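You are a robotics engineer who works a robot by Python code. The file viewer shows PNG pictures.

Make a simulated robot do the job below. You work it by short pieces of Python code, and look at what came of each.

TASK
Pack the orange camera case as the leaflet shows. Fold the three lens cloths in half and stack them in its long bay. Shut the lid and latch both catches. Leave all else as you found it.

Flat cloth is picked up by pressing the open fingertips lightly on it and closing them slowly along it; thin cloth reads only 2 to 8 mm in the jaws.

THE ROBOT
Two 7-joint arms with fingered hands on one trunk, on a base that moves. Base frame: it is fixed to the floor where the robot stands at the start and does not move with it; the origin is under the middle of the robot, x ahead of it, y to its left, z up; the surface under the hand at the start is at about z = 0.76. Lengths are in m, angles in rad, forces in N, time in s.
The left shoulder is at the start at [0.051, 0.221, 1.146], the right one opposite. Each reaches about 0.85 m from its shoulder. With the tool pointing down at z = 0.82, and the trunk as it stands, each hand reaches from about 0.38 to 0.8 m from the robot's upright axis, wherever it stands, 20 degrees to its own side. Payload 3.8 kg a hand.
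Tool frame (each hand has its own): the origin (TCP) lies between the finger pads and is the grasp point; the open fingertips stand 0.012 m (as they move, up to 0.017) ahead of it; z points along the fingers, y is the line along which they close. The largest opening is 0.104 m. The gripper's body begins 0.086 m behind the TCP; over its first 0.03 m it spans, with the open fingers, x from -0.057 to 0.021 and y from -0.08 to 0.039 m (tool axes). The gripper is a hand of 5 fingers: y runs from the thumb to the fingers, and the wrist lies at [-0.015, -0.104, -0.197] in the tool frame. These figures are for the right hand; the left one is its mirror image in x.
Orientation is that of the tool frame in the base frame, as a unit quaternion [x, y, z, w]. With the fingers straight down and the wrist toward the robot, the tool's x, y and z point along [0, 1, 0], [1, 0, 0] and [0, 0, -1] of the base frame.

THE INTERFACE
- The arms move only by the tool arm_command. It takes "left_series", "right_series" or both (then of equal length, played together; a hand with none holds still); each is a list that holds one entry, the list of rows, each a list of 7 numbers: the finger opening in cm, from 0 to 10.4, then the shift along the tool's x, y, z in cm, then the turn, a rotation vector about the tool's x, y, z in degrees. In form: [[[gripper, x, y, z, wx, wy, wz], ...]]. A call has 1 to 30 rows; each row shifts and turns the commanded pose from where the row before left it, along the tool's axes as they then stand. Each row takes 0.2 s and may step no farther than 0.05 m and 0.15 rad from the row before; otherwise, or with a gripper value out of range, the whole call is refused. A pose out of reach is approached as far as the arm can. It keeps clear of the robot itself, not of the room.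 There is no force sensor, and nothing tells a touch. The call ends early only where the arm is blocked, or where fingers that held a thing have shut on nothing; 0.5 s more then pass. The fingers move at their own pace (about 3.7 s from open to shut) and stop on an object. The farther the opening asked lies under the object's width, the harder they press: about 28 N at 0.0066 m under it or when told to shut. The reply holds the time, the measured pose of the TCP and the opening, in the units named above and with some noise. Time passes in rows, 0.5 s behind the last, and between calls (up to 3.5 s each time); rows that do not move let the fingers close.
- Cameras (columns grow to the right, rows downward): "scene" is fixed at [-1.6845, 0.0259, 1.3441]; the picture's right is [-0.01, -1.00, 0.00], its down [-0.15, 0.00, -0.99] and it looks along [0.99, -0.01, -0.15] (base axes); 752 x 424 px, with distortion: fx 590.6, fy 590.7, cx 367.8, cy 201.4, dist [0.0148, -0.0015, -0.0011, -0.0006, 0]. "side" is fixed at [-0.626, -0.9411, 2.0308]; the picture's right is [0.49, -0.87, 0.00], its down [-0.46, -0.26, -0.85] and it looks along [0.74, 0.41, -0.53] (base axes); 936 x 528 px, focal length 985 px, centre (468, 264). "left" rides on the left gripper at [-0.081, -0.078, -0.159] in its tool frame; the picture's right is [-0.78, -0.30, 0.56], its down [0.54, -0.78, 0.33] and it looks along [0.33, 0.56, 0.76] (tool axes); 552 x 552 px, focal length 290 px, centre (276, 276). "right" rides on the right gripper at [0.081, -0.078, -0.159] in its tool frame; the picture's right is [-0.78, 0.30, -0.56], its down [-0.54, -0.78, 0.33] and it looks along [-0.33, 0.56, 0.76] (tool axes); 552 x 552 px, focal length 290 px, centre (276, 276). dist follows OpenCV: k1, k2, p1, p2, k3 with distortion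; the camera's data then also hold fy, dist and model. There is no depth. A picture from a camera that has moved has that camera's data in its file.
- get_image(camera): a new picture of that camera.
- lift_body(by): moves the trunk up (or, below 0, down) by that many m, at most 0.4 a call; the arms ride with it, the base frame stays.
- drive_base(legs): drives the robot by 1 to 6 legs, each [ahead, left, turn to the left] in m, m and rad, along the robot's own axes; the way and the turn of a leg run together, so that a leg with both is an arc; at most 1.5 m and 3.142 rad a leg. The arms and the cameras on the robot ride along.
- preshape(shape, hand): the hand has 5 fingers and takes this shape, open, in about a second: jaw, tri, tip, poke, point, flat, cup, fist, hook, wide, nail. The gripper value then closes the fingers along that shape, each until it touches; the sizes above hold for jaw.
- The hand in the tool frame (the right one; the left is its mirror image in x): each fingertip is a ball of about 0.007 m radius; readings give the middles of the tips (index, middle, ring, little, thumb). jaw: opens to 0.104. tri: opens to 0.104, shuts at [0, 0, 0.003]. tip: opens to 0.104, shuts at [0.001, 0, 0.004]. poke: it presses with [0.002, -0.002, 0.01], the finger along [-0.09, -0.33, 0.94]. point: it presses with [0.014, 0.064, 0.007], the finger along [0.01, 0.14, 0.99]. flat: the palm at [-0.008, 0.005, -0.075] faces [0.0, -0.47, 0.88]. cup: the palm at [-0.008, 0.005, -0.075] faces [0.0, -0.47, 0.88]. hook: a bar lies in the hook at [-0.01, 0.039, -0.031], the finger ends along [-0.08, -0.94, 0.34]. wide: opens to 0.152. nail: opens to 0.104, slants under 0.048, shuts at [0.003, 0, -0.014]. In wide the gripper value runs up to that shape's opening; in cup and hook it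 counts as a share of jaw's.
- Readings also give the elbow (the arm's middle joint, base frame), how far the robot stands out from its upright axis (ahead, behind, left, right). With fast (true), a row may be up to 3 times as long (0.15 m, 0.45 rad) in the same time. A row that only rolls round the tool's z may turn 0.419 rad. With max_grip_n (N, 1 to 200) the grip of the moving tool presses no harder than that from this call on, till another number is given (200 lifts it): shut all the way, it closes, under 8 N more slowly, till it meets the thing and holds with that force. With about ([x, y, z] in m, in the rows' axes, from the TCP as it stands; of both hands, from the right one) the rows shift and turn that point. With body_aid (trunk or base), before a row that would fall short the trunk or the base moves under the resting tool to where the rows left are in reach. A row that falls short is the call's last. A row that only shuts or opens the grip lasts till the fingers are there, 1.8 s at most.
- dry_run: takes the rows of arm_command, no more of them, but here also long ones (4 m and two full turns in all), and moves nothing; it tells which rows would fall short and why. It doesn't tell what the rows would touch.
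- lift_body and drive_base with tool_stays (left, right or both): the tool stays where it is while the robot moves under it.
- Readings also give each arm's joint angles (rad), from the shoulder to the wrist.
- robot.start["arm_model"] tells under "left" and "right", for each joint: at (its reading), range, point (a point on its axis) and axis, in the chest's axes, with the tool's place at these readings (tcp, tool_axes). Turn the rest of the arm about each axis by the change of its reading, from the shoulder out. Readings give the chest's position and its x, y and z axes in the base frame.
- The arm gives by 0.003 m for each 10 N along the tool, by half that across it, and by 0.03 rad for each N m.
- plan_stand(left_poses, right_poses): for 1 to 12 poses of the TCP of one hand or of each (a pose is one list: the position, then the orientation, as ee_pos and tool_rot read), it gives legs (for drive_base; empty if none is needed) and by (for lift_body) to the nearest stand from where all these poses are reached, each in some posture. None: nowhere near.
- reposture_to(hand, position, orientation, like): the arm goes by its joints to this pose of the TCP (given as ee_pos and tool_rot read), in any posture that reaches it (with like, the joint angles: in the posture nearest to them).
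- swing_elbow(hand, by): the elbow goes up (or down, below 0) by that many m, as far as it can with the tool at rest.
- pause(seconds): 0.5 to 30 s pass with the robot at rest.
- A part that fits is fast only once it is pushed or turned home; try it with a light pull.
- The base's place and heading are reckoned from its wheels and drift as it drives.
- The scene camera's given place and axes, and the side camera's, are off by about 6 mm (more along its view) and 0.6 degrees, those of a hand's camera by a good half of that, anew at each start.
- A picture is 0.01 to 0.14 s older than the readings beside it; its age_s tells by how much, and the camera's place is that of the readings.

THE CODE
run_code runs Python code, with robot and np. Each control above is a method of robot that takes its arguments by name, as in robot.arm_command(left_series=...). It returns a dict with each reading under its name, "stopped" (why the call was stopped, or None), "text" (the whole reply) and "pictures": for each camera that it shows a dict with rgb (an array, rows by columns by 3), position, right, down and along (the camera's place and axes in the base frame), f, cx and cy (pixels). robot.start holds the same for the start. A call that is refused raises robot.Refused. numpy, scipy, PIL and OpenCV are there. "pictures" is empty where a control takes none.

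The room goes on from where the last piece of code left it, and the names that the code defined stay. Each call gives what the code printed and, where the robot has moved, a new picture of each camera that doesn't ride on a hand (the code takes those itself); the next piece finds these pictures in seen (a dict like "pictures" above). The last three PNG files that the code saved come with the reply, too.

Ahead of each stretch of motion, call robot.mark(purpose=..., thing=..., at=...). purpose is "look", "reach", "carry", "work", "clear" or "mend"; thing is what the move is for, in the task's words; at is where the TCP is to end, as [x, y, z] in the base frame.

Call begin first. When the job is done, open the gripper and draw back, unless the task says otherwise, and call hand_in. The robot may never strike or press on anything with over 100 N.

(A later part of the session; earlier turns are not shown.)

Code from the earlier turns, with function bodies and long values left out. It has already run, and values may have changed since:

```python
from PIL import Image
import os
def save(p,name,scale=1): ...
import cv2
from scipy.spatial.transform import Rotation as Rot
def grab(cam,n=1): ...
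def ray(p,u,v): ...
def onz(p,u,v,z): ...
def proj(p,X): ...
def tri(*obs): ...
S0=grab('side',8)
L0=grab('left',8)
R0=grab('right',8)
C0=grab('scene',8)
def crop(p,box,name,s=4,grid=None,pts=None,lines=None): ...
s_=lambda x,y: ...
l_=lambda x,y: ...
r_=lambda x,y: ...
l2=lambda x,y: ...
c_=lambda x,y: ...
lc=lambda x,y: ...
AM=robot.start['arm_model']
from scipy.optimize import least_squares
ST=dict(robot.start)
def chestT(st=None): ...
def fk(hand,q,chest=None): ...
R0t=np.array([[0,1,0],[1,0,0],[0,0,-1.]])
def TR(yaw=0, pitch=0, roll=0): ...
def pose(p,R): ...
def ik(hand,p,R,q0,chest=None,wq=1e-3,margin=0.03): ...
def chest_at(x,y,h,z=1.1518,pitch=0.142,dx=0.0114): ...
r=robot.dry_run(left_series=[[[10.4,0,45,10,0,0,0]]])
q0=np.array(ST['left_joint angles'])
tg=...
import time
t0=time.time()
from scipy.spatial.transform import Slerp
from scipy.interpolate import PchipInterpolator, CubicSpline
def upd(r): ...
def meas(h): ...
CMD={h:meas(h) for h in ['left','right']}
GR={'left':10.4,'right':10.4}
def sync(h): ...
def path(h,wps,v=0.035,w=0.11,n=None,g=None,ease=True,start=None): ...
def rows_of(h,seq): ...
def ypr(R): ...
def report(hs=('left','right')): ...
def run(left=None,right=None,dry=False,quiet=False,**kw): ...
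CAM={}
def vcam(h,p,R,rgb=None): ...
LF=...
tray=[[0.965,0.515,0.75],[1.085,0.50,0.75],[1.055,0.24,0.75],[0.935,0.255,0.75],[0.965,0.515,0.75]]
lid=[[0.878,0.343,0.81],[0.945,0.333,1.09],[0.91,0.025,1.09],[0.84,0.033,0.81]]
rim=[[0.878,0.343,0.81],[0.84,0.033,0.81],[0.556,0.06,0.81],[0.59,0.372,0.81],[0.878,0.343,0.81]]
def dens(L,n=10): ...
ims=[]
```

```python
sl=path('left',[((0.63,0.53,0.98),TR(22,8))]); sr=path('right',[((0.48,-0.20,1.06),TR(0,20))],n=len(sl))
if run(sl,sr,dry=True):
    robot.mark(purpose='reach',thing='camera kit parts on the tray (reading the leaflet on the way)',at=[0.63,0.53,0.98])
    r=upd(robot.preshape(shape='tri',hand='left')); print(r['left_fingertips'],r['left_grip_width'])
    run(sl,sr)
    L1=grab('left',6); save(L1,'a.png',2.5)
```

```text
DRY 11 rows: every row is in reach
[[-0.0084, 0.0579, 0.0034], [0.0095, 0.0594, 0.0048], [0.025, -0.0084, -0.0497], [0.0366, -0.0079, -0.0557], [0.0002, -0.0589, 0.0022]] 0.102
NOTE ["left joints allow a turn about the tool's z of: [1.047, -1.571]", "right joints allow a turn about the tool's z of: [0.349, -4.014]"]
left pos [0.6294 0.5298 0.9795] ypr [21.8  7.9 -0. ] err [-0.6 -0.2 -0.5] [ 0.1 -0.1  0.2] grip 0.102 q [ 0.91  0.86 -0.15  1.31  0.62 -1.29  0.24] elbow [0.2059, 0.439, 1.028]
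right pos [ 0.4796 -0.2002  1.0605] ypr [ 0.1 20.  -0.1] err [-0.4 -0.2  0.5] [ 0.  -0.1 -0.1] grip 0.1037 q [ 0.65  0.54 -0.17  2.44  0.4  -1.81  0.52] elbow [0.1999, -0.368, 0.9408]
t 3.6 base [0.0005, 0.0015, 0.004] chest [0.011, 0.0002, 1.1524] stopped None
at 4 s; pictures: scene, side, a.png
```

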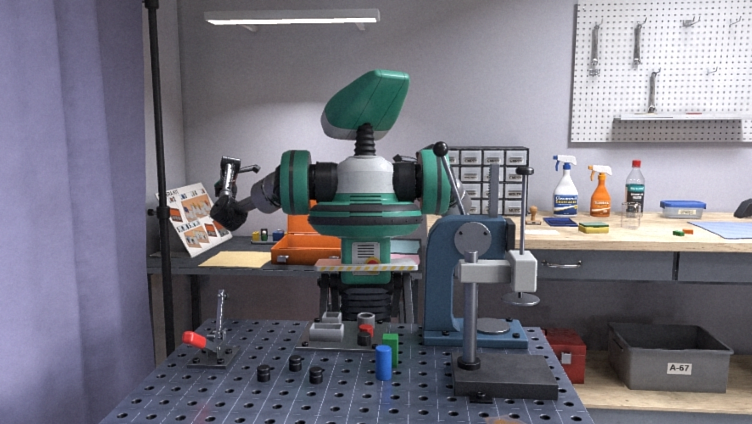

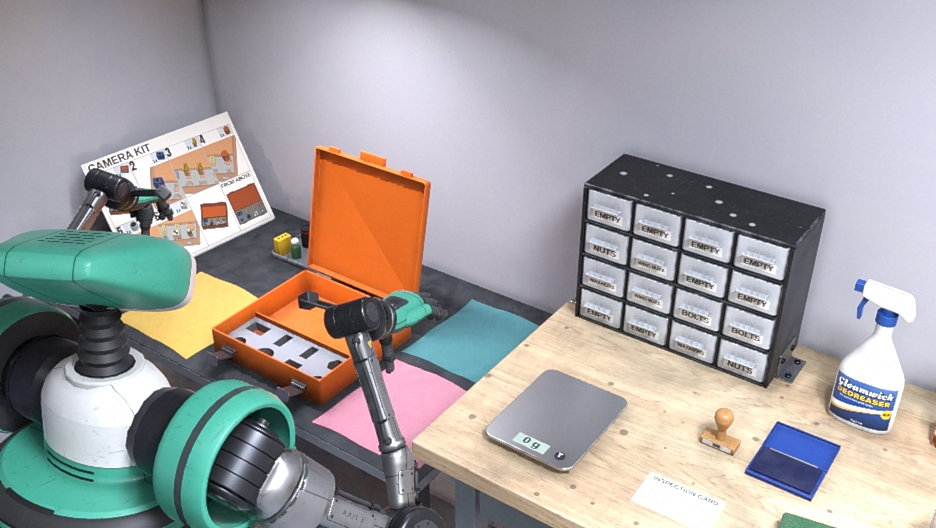

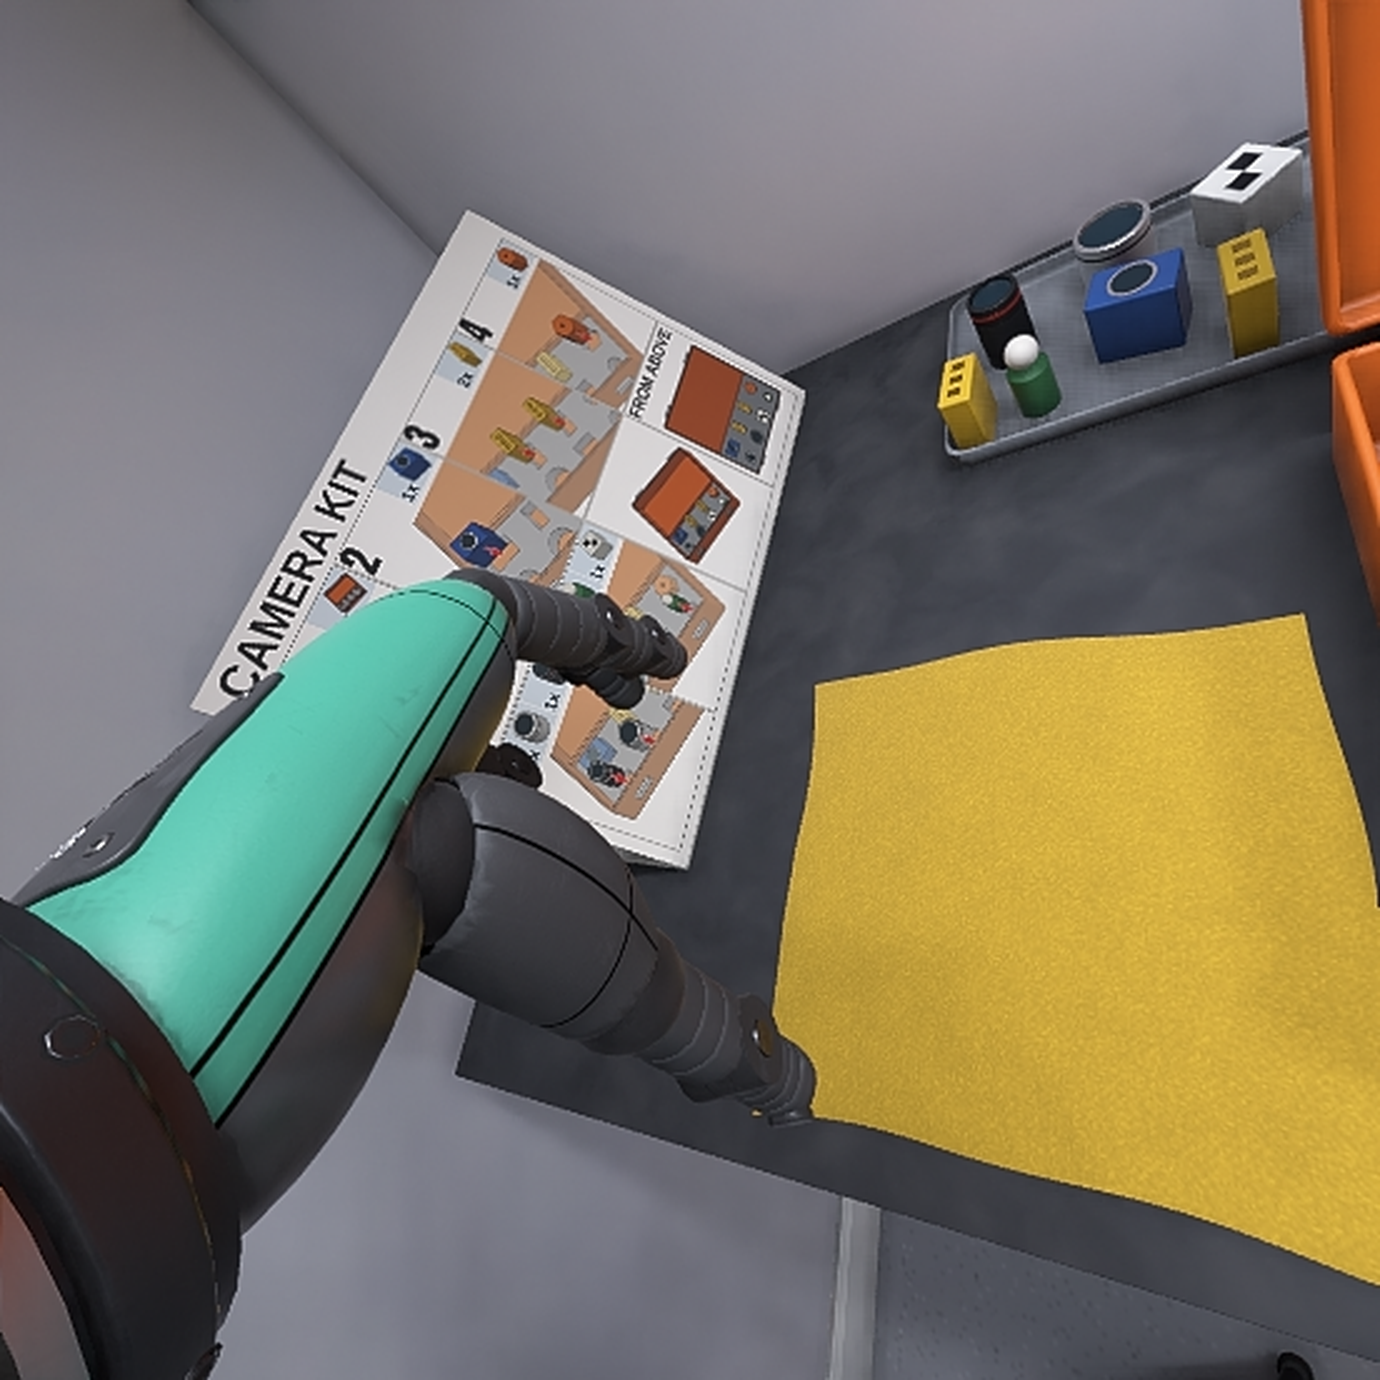

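```python
R1=grab('right',8); S1=grab('side',8); L1=grab('left',8)
src=np.float32([[191,707],[468,210],[805,389],[688,868]])/2.5
H=cv2.getPerspectiveTransform(src,np.float32([[0,0],[1600,0],[1600,1130],[0,1130]]))
Image.fromarray(cv2.warpPerspective(L1['rgb'],H,(1600,1130),flags=cv2.INTER_CUBIC)).save('a.png')
crop(L1,(360,40,552,200),'b.png',8,grid=10)
crop(R1,(0,0,552,552),'c.png',2.5,grid=40)
```

```text
at 4 s; pictures: a.png, b.png, c.png
```

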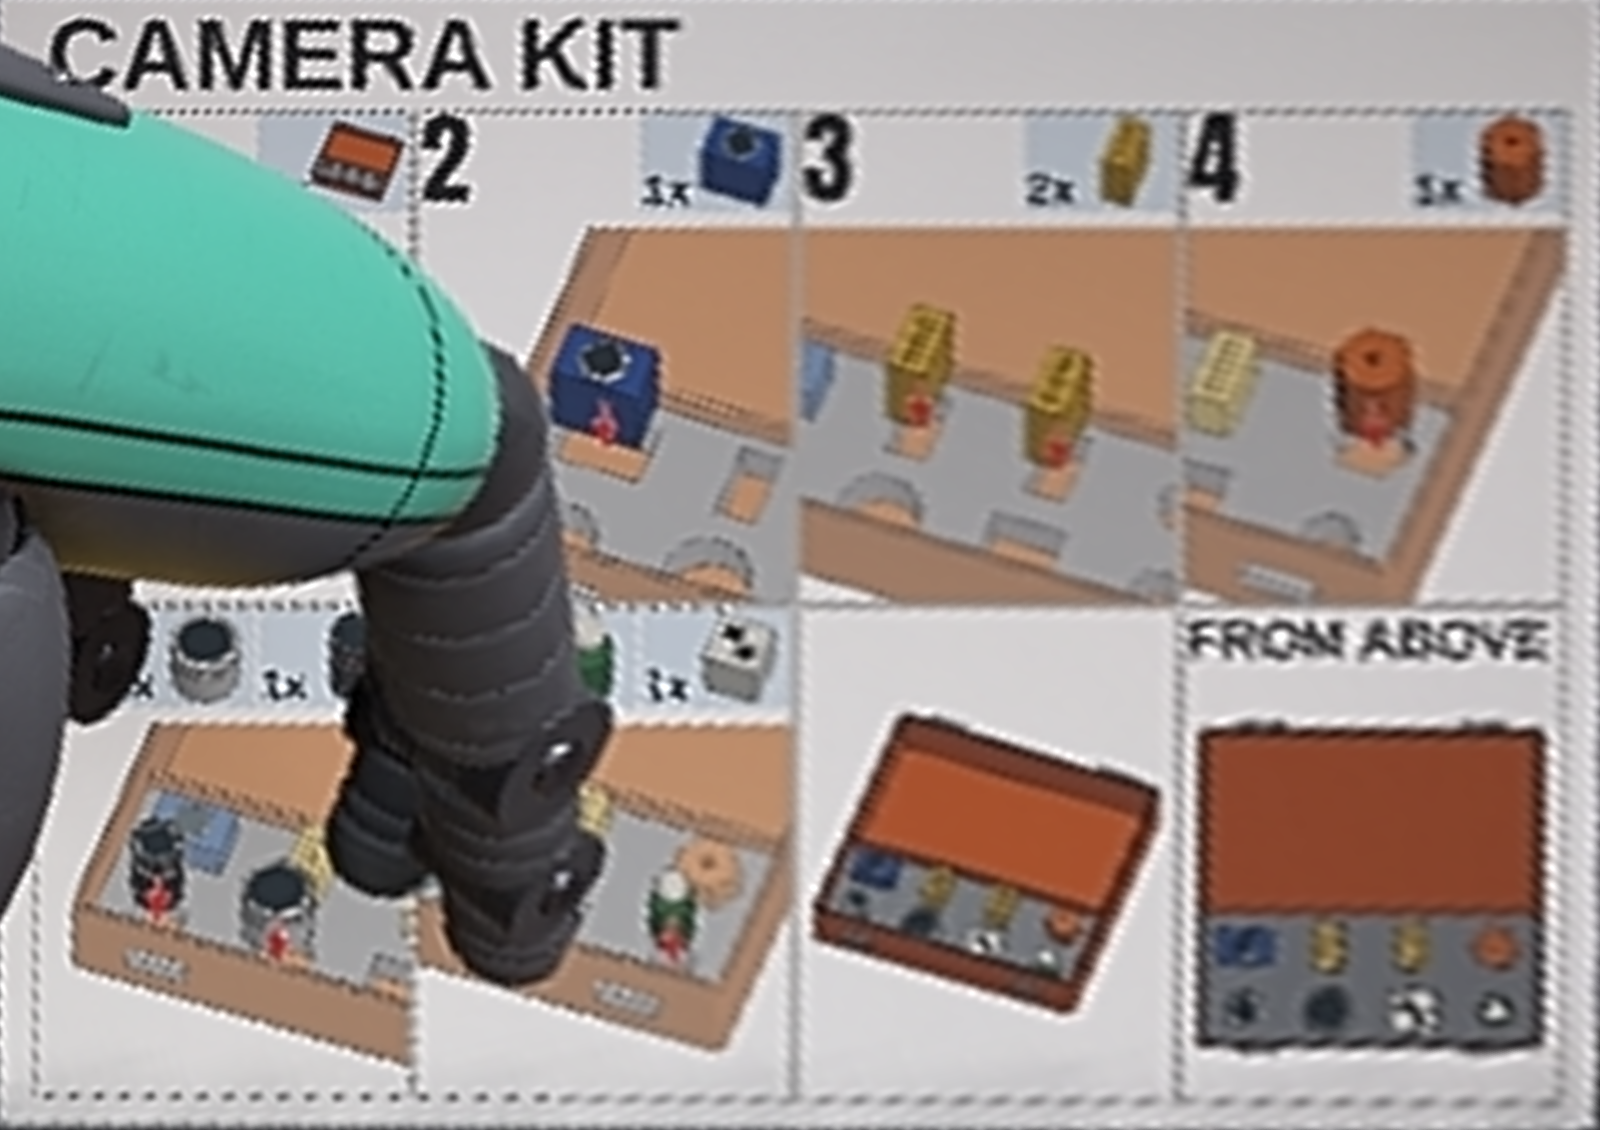

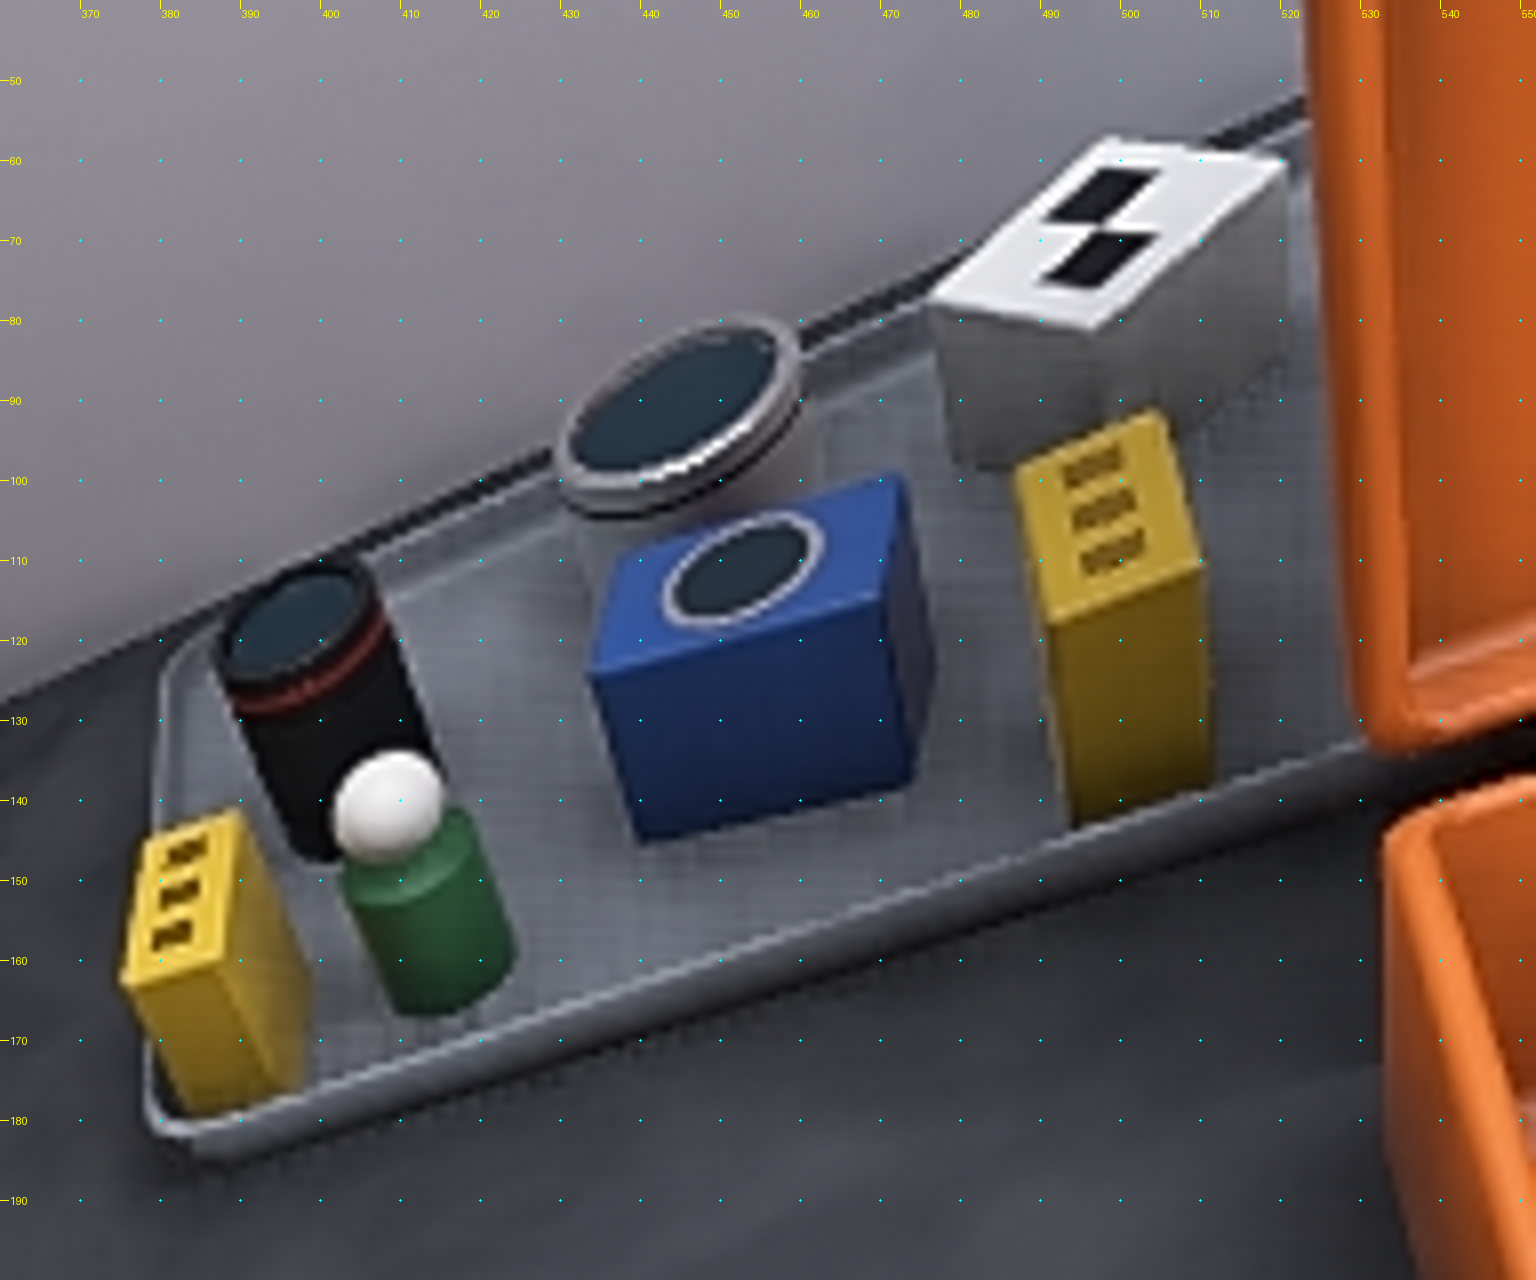

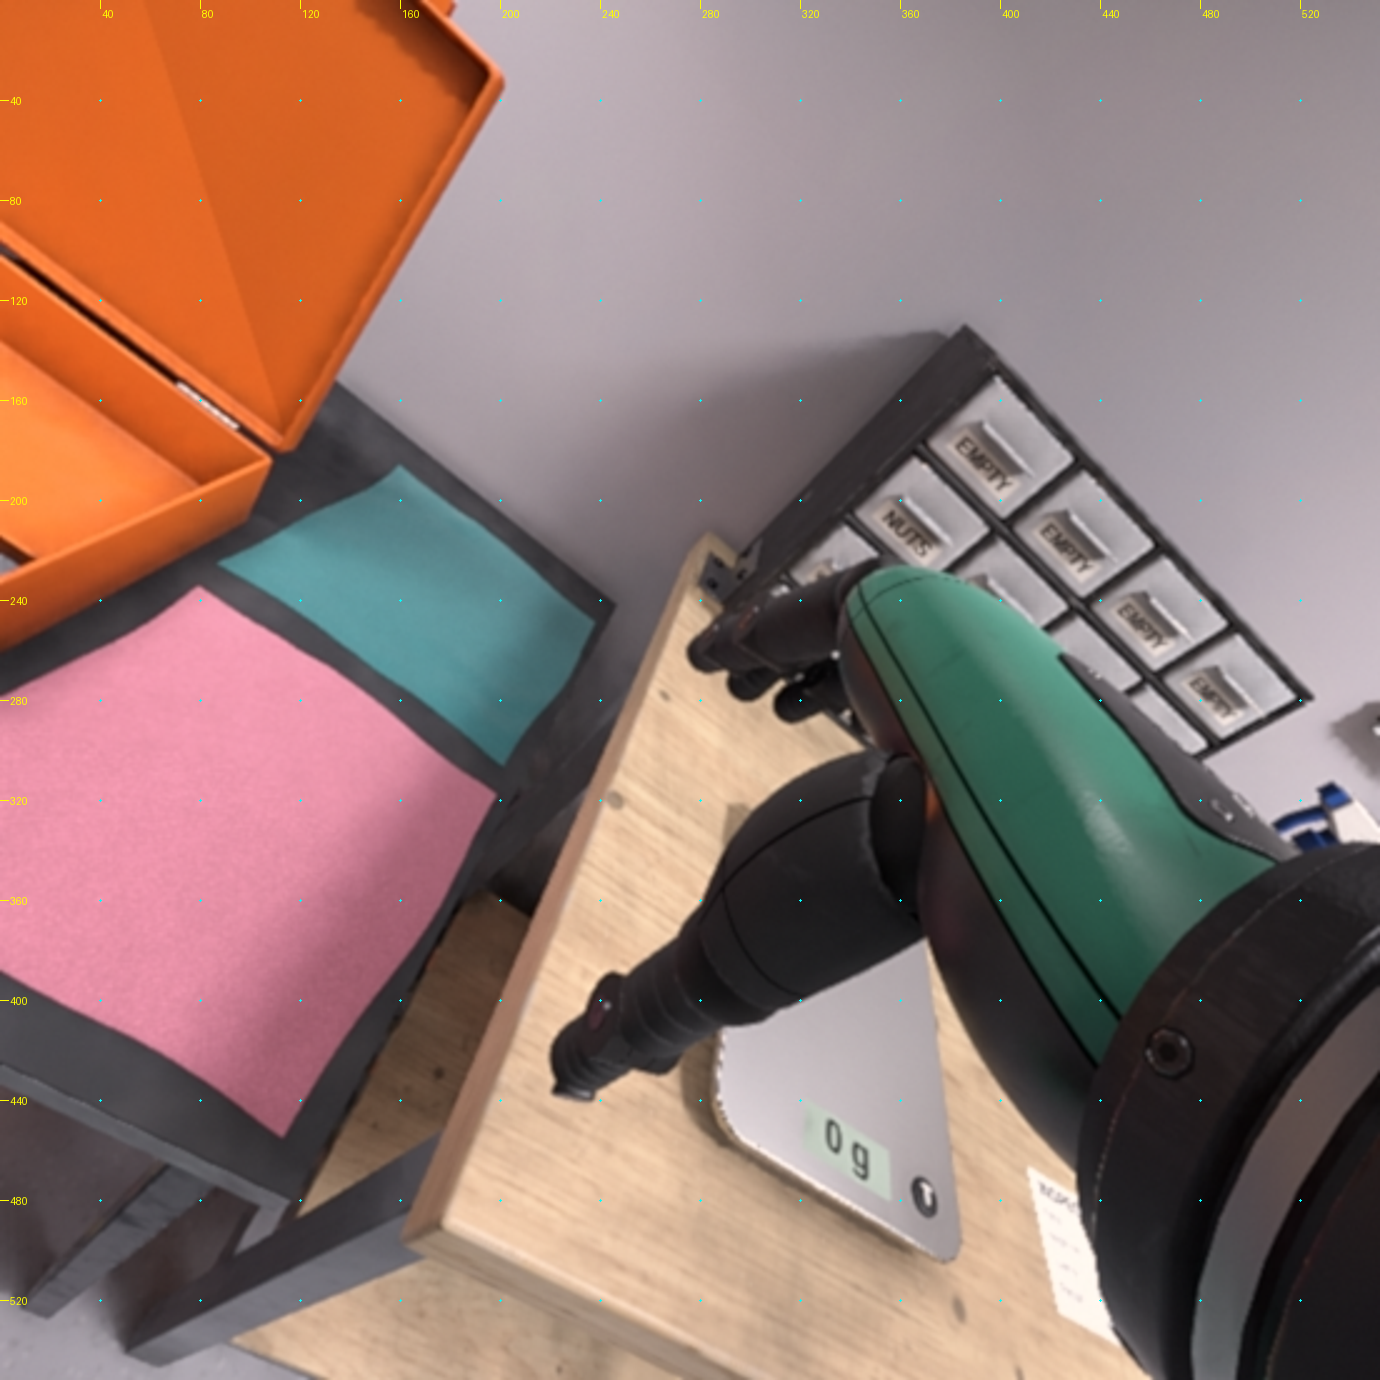

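```python
t1=lambda x,y:(L1,360+x/8,40+y/8)
m1=lambda x,y:(L1,x/2.5,y/2.5)
n1=lambda x,y:(R1,x/2.5,y/2.5)
print('blue',[tri(lc(*a),t1(*b)) for a,b in [((460,400),(618,556)),((603,290),(900,471)),((602,388),(882,592)),((465,470),(587,677)),((585,577),(640,845)),((718,490),(915,785))]])
print('bat',[tri(lc(*a),t1(*b)) for a,b in [((213,652),(147,833)),((272,620),(237,808)),((272,738),(220,958)),((210,775),(122,982))]])
print('ball',tri(lc(353,592),t1(388,806)),'black',tri(lc(282,475),t1(296,620)),'silver',tri(lc(495,265),t1(675,398)))
print('rimBL',tri(l_(72,630),t1(1383,830)),'yellow',tri(l2(558,643),(S0,60+378/3,90+806/3)))
print('leaf',tri((L0,161,191),m1(805,389)),tri((L0,33,165),m1(468,210)))
for nm,a,b in [('t1',(295,372),(217,564)),('t2',(474,232),(400,465)),('t3',(657,417),(594,622)),('t4',(567,597),(503,765)),('p1',(276,402),(198,585)),('p2',(559,631),(497,794)),('p3',(362,1031),(283,1137)),('tabBR',(678,390),(615,604)),('rimBR',(345,248),(272,461)),('botBR',(318,318),(246,520)),('benchBL',(803,327),(709,534)),('lidBR',(358,238),(290,452))]:
    print(nm,tri(r_(*a),n1(*b)))
print('lidTR',tri(n1(503,82),s_(1203,260)))
print('benchFL',tri(n1(443,1224),(S0,413,441)),onz(*n1(443,1224),0.89))
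for z in [0.79,0.80]:
    print('bat2',[onz(*t1(*p),z) for p in [(1015,467),(1160,408),(1205,562),(1050,627)]])
    print('charger',[onz(*t1(*p),z) for p in [(928,300),(1105,137),(1288,160),(1097,328)]])
```

```text
blue [(array([0.9955, 0.4095, 0.8078]), [0.0026, 0.0026]), (array([0.9919, 0.3671, 0.8029]), [0.0006, 0.0006]), (array([0.9632, 0.3759, 0.8026]), [0.0018, 0.0018]), (array([0.9795, 0.4179, 0.8012]), [0.0006, 0.0006]), (array([0.9766, 0.4173, 0.7621]), [0.0007, 0.0007]), (array([0.9621, 0.3753, 0.7634]), [0.0001, 0.0001])]
bat [(array([0.9793, 0.4939, 0.8122]), [0.0008, 0.0008]), (array([0.9801, 0.4781, 0.8075]), [0.001, 0.001]), (array([0.9404, 0.4852, 0.8082]), [0.0015, 0.0015]), (array([0.9407, 0.5023, 0.8121]), [0.0017, 0.0017])]
ball (array([0.9607, 0.4525, 0.8086]), [0.0006, 0.0006]) black (array([1.0183, 0.4614, 0.8124]), [0.0012, 0.0012]) silver (array([1.0438, 0.3931, 0.8001]), [0.0013, 0.0013])
rimBL (array([0.8587, 0.3382, 0.8191]), [0.0, 0.0]) yellow (array([0.5471, 0.416 , 0.7323]), [0.0041, 0.0041])
leaf (array([1.096 , 0.623 , 0.7604]), [0.0007, 0.0007]) (array([1.0494, 0.7205, 1.0279]), [0.0001, 0.0001])
t1 (array([0.7826, 0.0187, 0.7534]), [0.0003, 0.0003])
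t2 (array([ 1.0355, -0.0141,  0.7487]), [0.0013, 0.0013])
t3 (array([ 1.0064, -0.2607,  0.7467]), [0.0002, 0.0002])
t4 (array([ 0.7548, -0.2271,  0.7527]), [0.0004, 0.0004])
p1 (array([0.7517, 0.0144, 0.7581]), [0.0004, 0.0004])
p2 (array([ 0.7269, -0.2315,  0.7511]), [0.0009, 0.0009])
p3 (array([ 0.4757, -0.197 ,  0.7563]), [0.0005, 0.0005])
tabBR (array([ 1.0779, -0.2809,  0.7383]), [0.001, 0.001])
rimBR (array([0.8492, 0.0342, 0.8057]), [0.0014, 0.0014])
botBR (array([0.818 , 0.0253, 0.7708]), [0.0018, 0.0018])
benchBL (array([ 1.0804, -0.3072,  0.8794]), [0.0009, 0.0009])
lidBR (array([0.8469, 0.027 , 0.8224]), [0.0032, 0.0032])
lidTR (array([0.9291, 0.0218, 1.0898]), [0.0029, 0.0029])
benchFL (array([ 0.432 , -0.2395,  0.8803]), [0.001, 0.001]) [ 0.4286 -0.2349  0.89  ]
bat2 [array([0.997 , 0.3506, 0.79  ]), array([0.9948, 0.331 , 0.79  ]), array([0.955 , 0.3346, 0.79  ]), array([0.9555, 0.3549, 0.79  ])]
charger [array([1.0515, 0.3519, 0.79  ]), array([1.0711, 0.3209, 0.79  ]), array([1.0402, 0.3027, 0.79  ]), array([1.0218, 0.3334, 0.79  ])]
bat2 [array([0.9841, 0.3526, 0.8   ]), array([0.982 , 0.3336, 0.8   ]), array([0.9434, 0.3371, 0.8   ]), array([0.9439, 0.3567, 0.8   ])]
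charger [array([1.037 , 0.3538, 0.8   ]), array([1.056 , 0.3237, 0.8   ]), array([1.0261, 0.3061, 0.8   ]), array([1.0082, 0.3359, 0.8   ])]
at 4 s; pictures: none, as the robot has not moved
```

```python
def wrist(h,p,R): return np.array(p)+R@np.array([0.015 if h=='left' else -0.015,-0.1044,-0.1973])
sh=fk('left',ST['left_joint angles'])[2][1]
for p,R in [((0.72,0.40,0.8),TR(0)),((0.74,0.40,0.8),TR(0)),((0.76,0.40,0.8),TR(0)),((0.78,0.40,0.8),TR(0)),((0.62,0.25,0.8),TR(-60)),((0.66,0.25,0.8),TR(-60)),((0.70,0.25,0.8),TR(-60)),((0.62,0.25,0.8),TR(-80)),((0.62,0.25,0.8),TR(-100)),((0.36,0.25,0.85),TR(-30)),((0.32,0.25,0.85),TR(-30)),((0.28,0.2,0.85),TR(-60))]:
    s=path('left',[(p,R)],v=0.045,w=0.14)
    r=robot.dry_run(left_series=[rows_of('left',s)])
    print(p,ypr(R).round(),round(np.linalg.norm(wrist('left',p,R)-sh),3),len(s),r['text'].split('\n')[0][:260])
```

```text
(0.72, 0.4, 0.8) [0. 0. 0.] 0.616 7 every row is in reach
(0.74, 0.4, 0.8) [0. 0. 0.] 0.634 7 left hand would fall short: row 6, 7 (row 6: the arm is stretched; short by 0.003 m and 0.0 rad; the last pose is in reach with the trunk moved by -0.1 m; with body_aid the robot looks for a place from which the rows are in reach)
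(0.76, 0.4, 0.8) [0. 0. 0.] 0.653 8 left hand would fall short: row 7, 8 (row 7: the arm is stretched; short by 0.03 m and 0.052 rad; the last pose is in reach with the trunk moved by -0.15 m; with body_aid the robot looks for a place from which the rows are in reach)
(0.78, 0.4, 0.8) [0. 0. 0.] 0.672 8 left hand would fall short: row 6, 7, 8 (row 6: the arm is stretched; short by 0.028 m and 0.035 rad; the last pose is in reach with the trunk moved by -0.2 m; with body_aid the robot looks for a place from which the rows are in reach)
(0.62, 0.25, 0.8) [-60.   0.   0.] 0.566 12 every row is in reach
(0.66, 0.25, 0.8) [-60.   0.   0.] 0.603 12 every row is in reach
(0.7, 0.25, 0.8) [-60.   0.   0.] 0.641 12 left hand would fall short: row 11, 12 (row 11: the arm is stretched; short by 0.016 m and 0.07 rad; the last pose is in reach with the trunk moved by -0.15 m; with body_aid the robot looks for a place from which the rows are in reach)
(0.62, 0.25, 0.8) [-80.   0.   0.] 0.601 15 every row is in reach
(0.62, 0.25, 0.8) [-100.    0.    0.] 0.634 17 left hand would fall short: row 16, 17 (row 16: the arm is stretched; short by 0.011 m and 0.07 rad; the last pose is in reach with the trunk moved by -0.1 m; with body_aid the robot looks for a place from which the rows are in reach)
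(0.36, 0.25, 0.85) [-30.   0.   0.] 0.265 11 every row is in reach
(0.32, 0.25, 0.85) [-30.   0.   0.] 0.232 12 left hand would fall short: row 11, 12 (row 11: joint 4 at its end (1 is at the shoulder); short by 0.023 m and 0.052 rad; the last pose is in reach with the trunk moved by 0.05 m; with body_aid the robot looks for a place from which the rows are in reach)
(0.28, 0.2, 0.85) [-60.   0.   0.] 0.228 13 left hand would fall short: row 12, 13 (row 12: joint 4 at its end (1 is at the shoulder); short by 0.036 m and 0.087 rad; the last pose is in reach with the trunk moved by 0.05 m; with body_aid the robot looks for a place from which the rows are in reach)
at 4 s; pictures: scene, side
```

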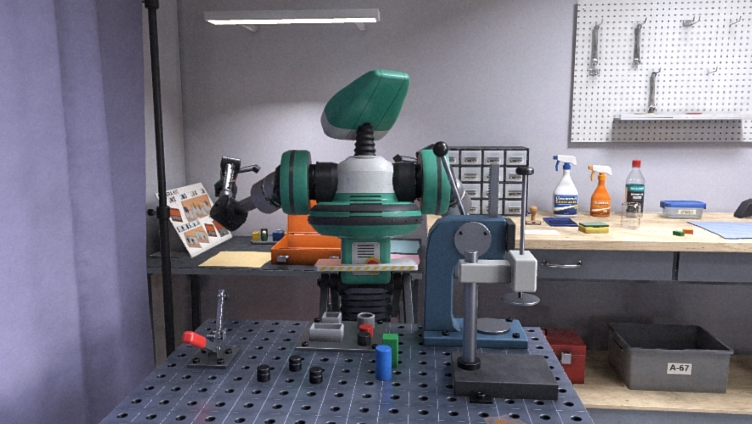

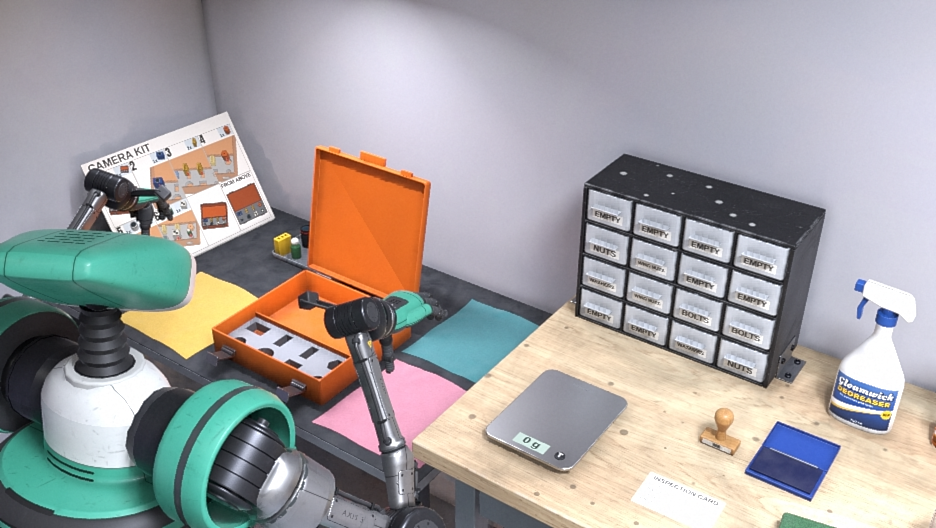

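```python
robot.mark(purpose='reach',thing='blue camera body on the tray',at=[0.98,0.55,0.98])
r=upd(robot.swing_elbow(hand='right',by=0.08)); print(r['right_elbow'],r['right_ee_pos'],r['stopped'])
if r['right_elbow'][2]>0.99:
    r=upd(robot.drive_base(legs=[[0.257,0.155,-0.175]])); print(r['text'])
    sync('left');sync('right')
    L2=grab('left',6); R2=grab('right',6); save(L2,'a.png',2.5); save(R2,'b.png',2)
```

```text
[0.1841, -0.4469, 1.0158] [0.4801, -0.2, 1.06] None
time_s: 7.9
left_ee_pos: [0.9816, 0.545, 0.979]
left_tool_rot: [0.629, 0.774, 0.054, 0.044]
left_grip_width: 0.102
left_shape: tri
left_fingertips: [[-0.0084, 0.0579, 0.0034], [0.0095, 0.0594, 0.0048], [0.0254, -0.0066, -0.0554], [0.0371, -0.0079, -0.0608], [0.0001, -0.06, 0.002]]
left_joint angles: [0.909, 0.86, -0.152, 1.309, 0.616, -1.288, 0.246]
left_elbow: [0.5488, 0.529, 1.0271]
right_ee_pos: [0.708, -0.1483, 1.0597]
right_tool_rot: [0.753, 0.634, 0.111, 0.133]
right_grip_width: 0.1037
right_shape: jaw
right_fingertips: [[0.0064, 0.0579, 0.0028], [-0.0109, 0.0587, 0.0044], [-0.0278, 0.0582, -0.0003], [-0.0429, 0.0567, -0.0193], [-0.0004, -0.0589, 0.0016]]
right_joint angles: [0.787, 0.92, -0.346, 2.438, 0.63, -1.632, 0.831]
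right_elbow: [0.3728, -0.34, 1.015]
trunk travel left (down, up): [-0.224, 0.232]
robot x, y, heading: [0.2649, 0.1328, -0.173]
stands out: [0.7, 0.35, 0.59, 0.52]
chest position: [0.281, 0.1306, 1.1517]
chest axes: [[0.9748, -0.1717, -0.1423], [0.1734, 0.9848, -0.0004], [0.1402, -0.0243, 0.9898]]
at 8 s; pictures: scene, side, a.png, b.png
```

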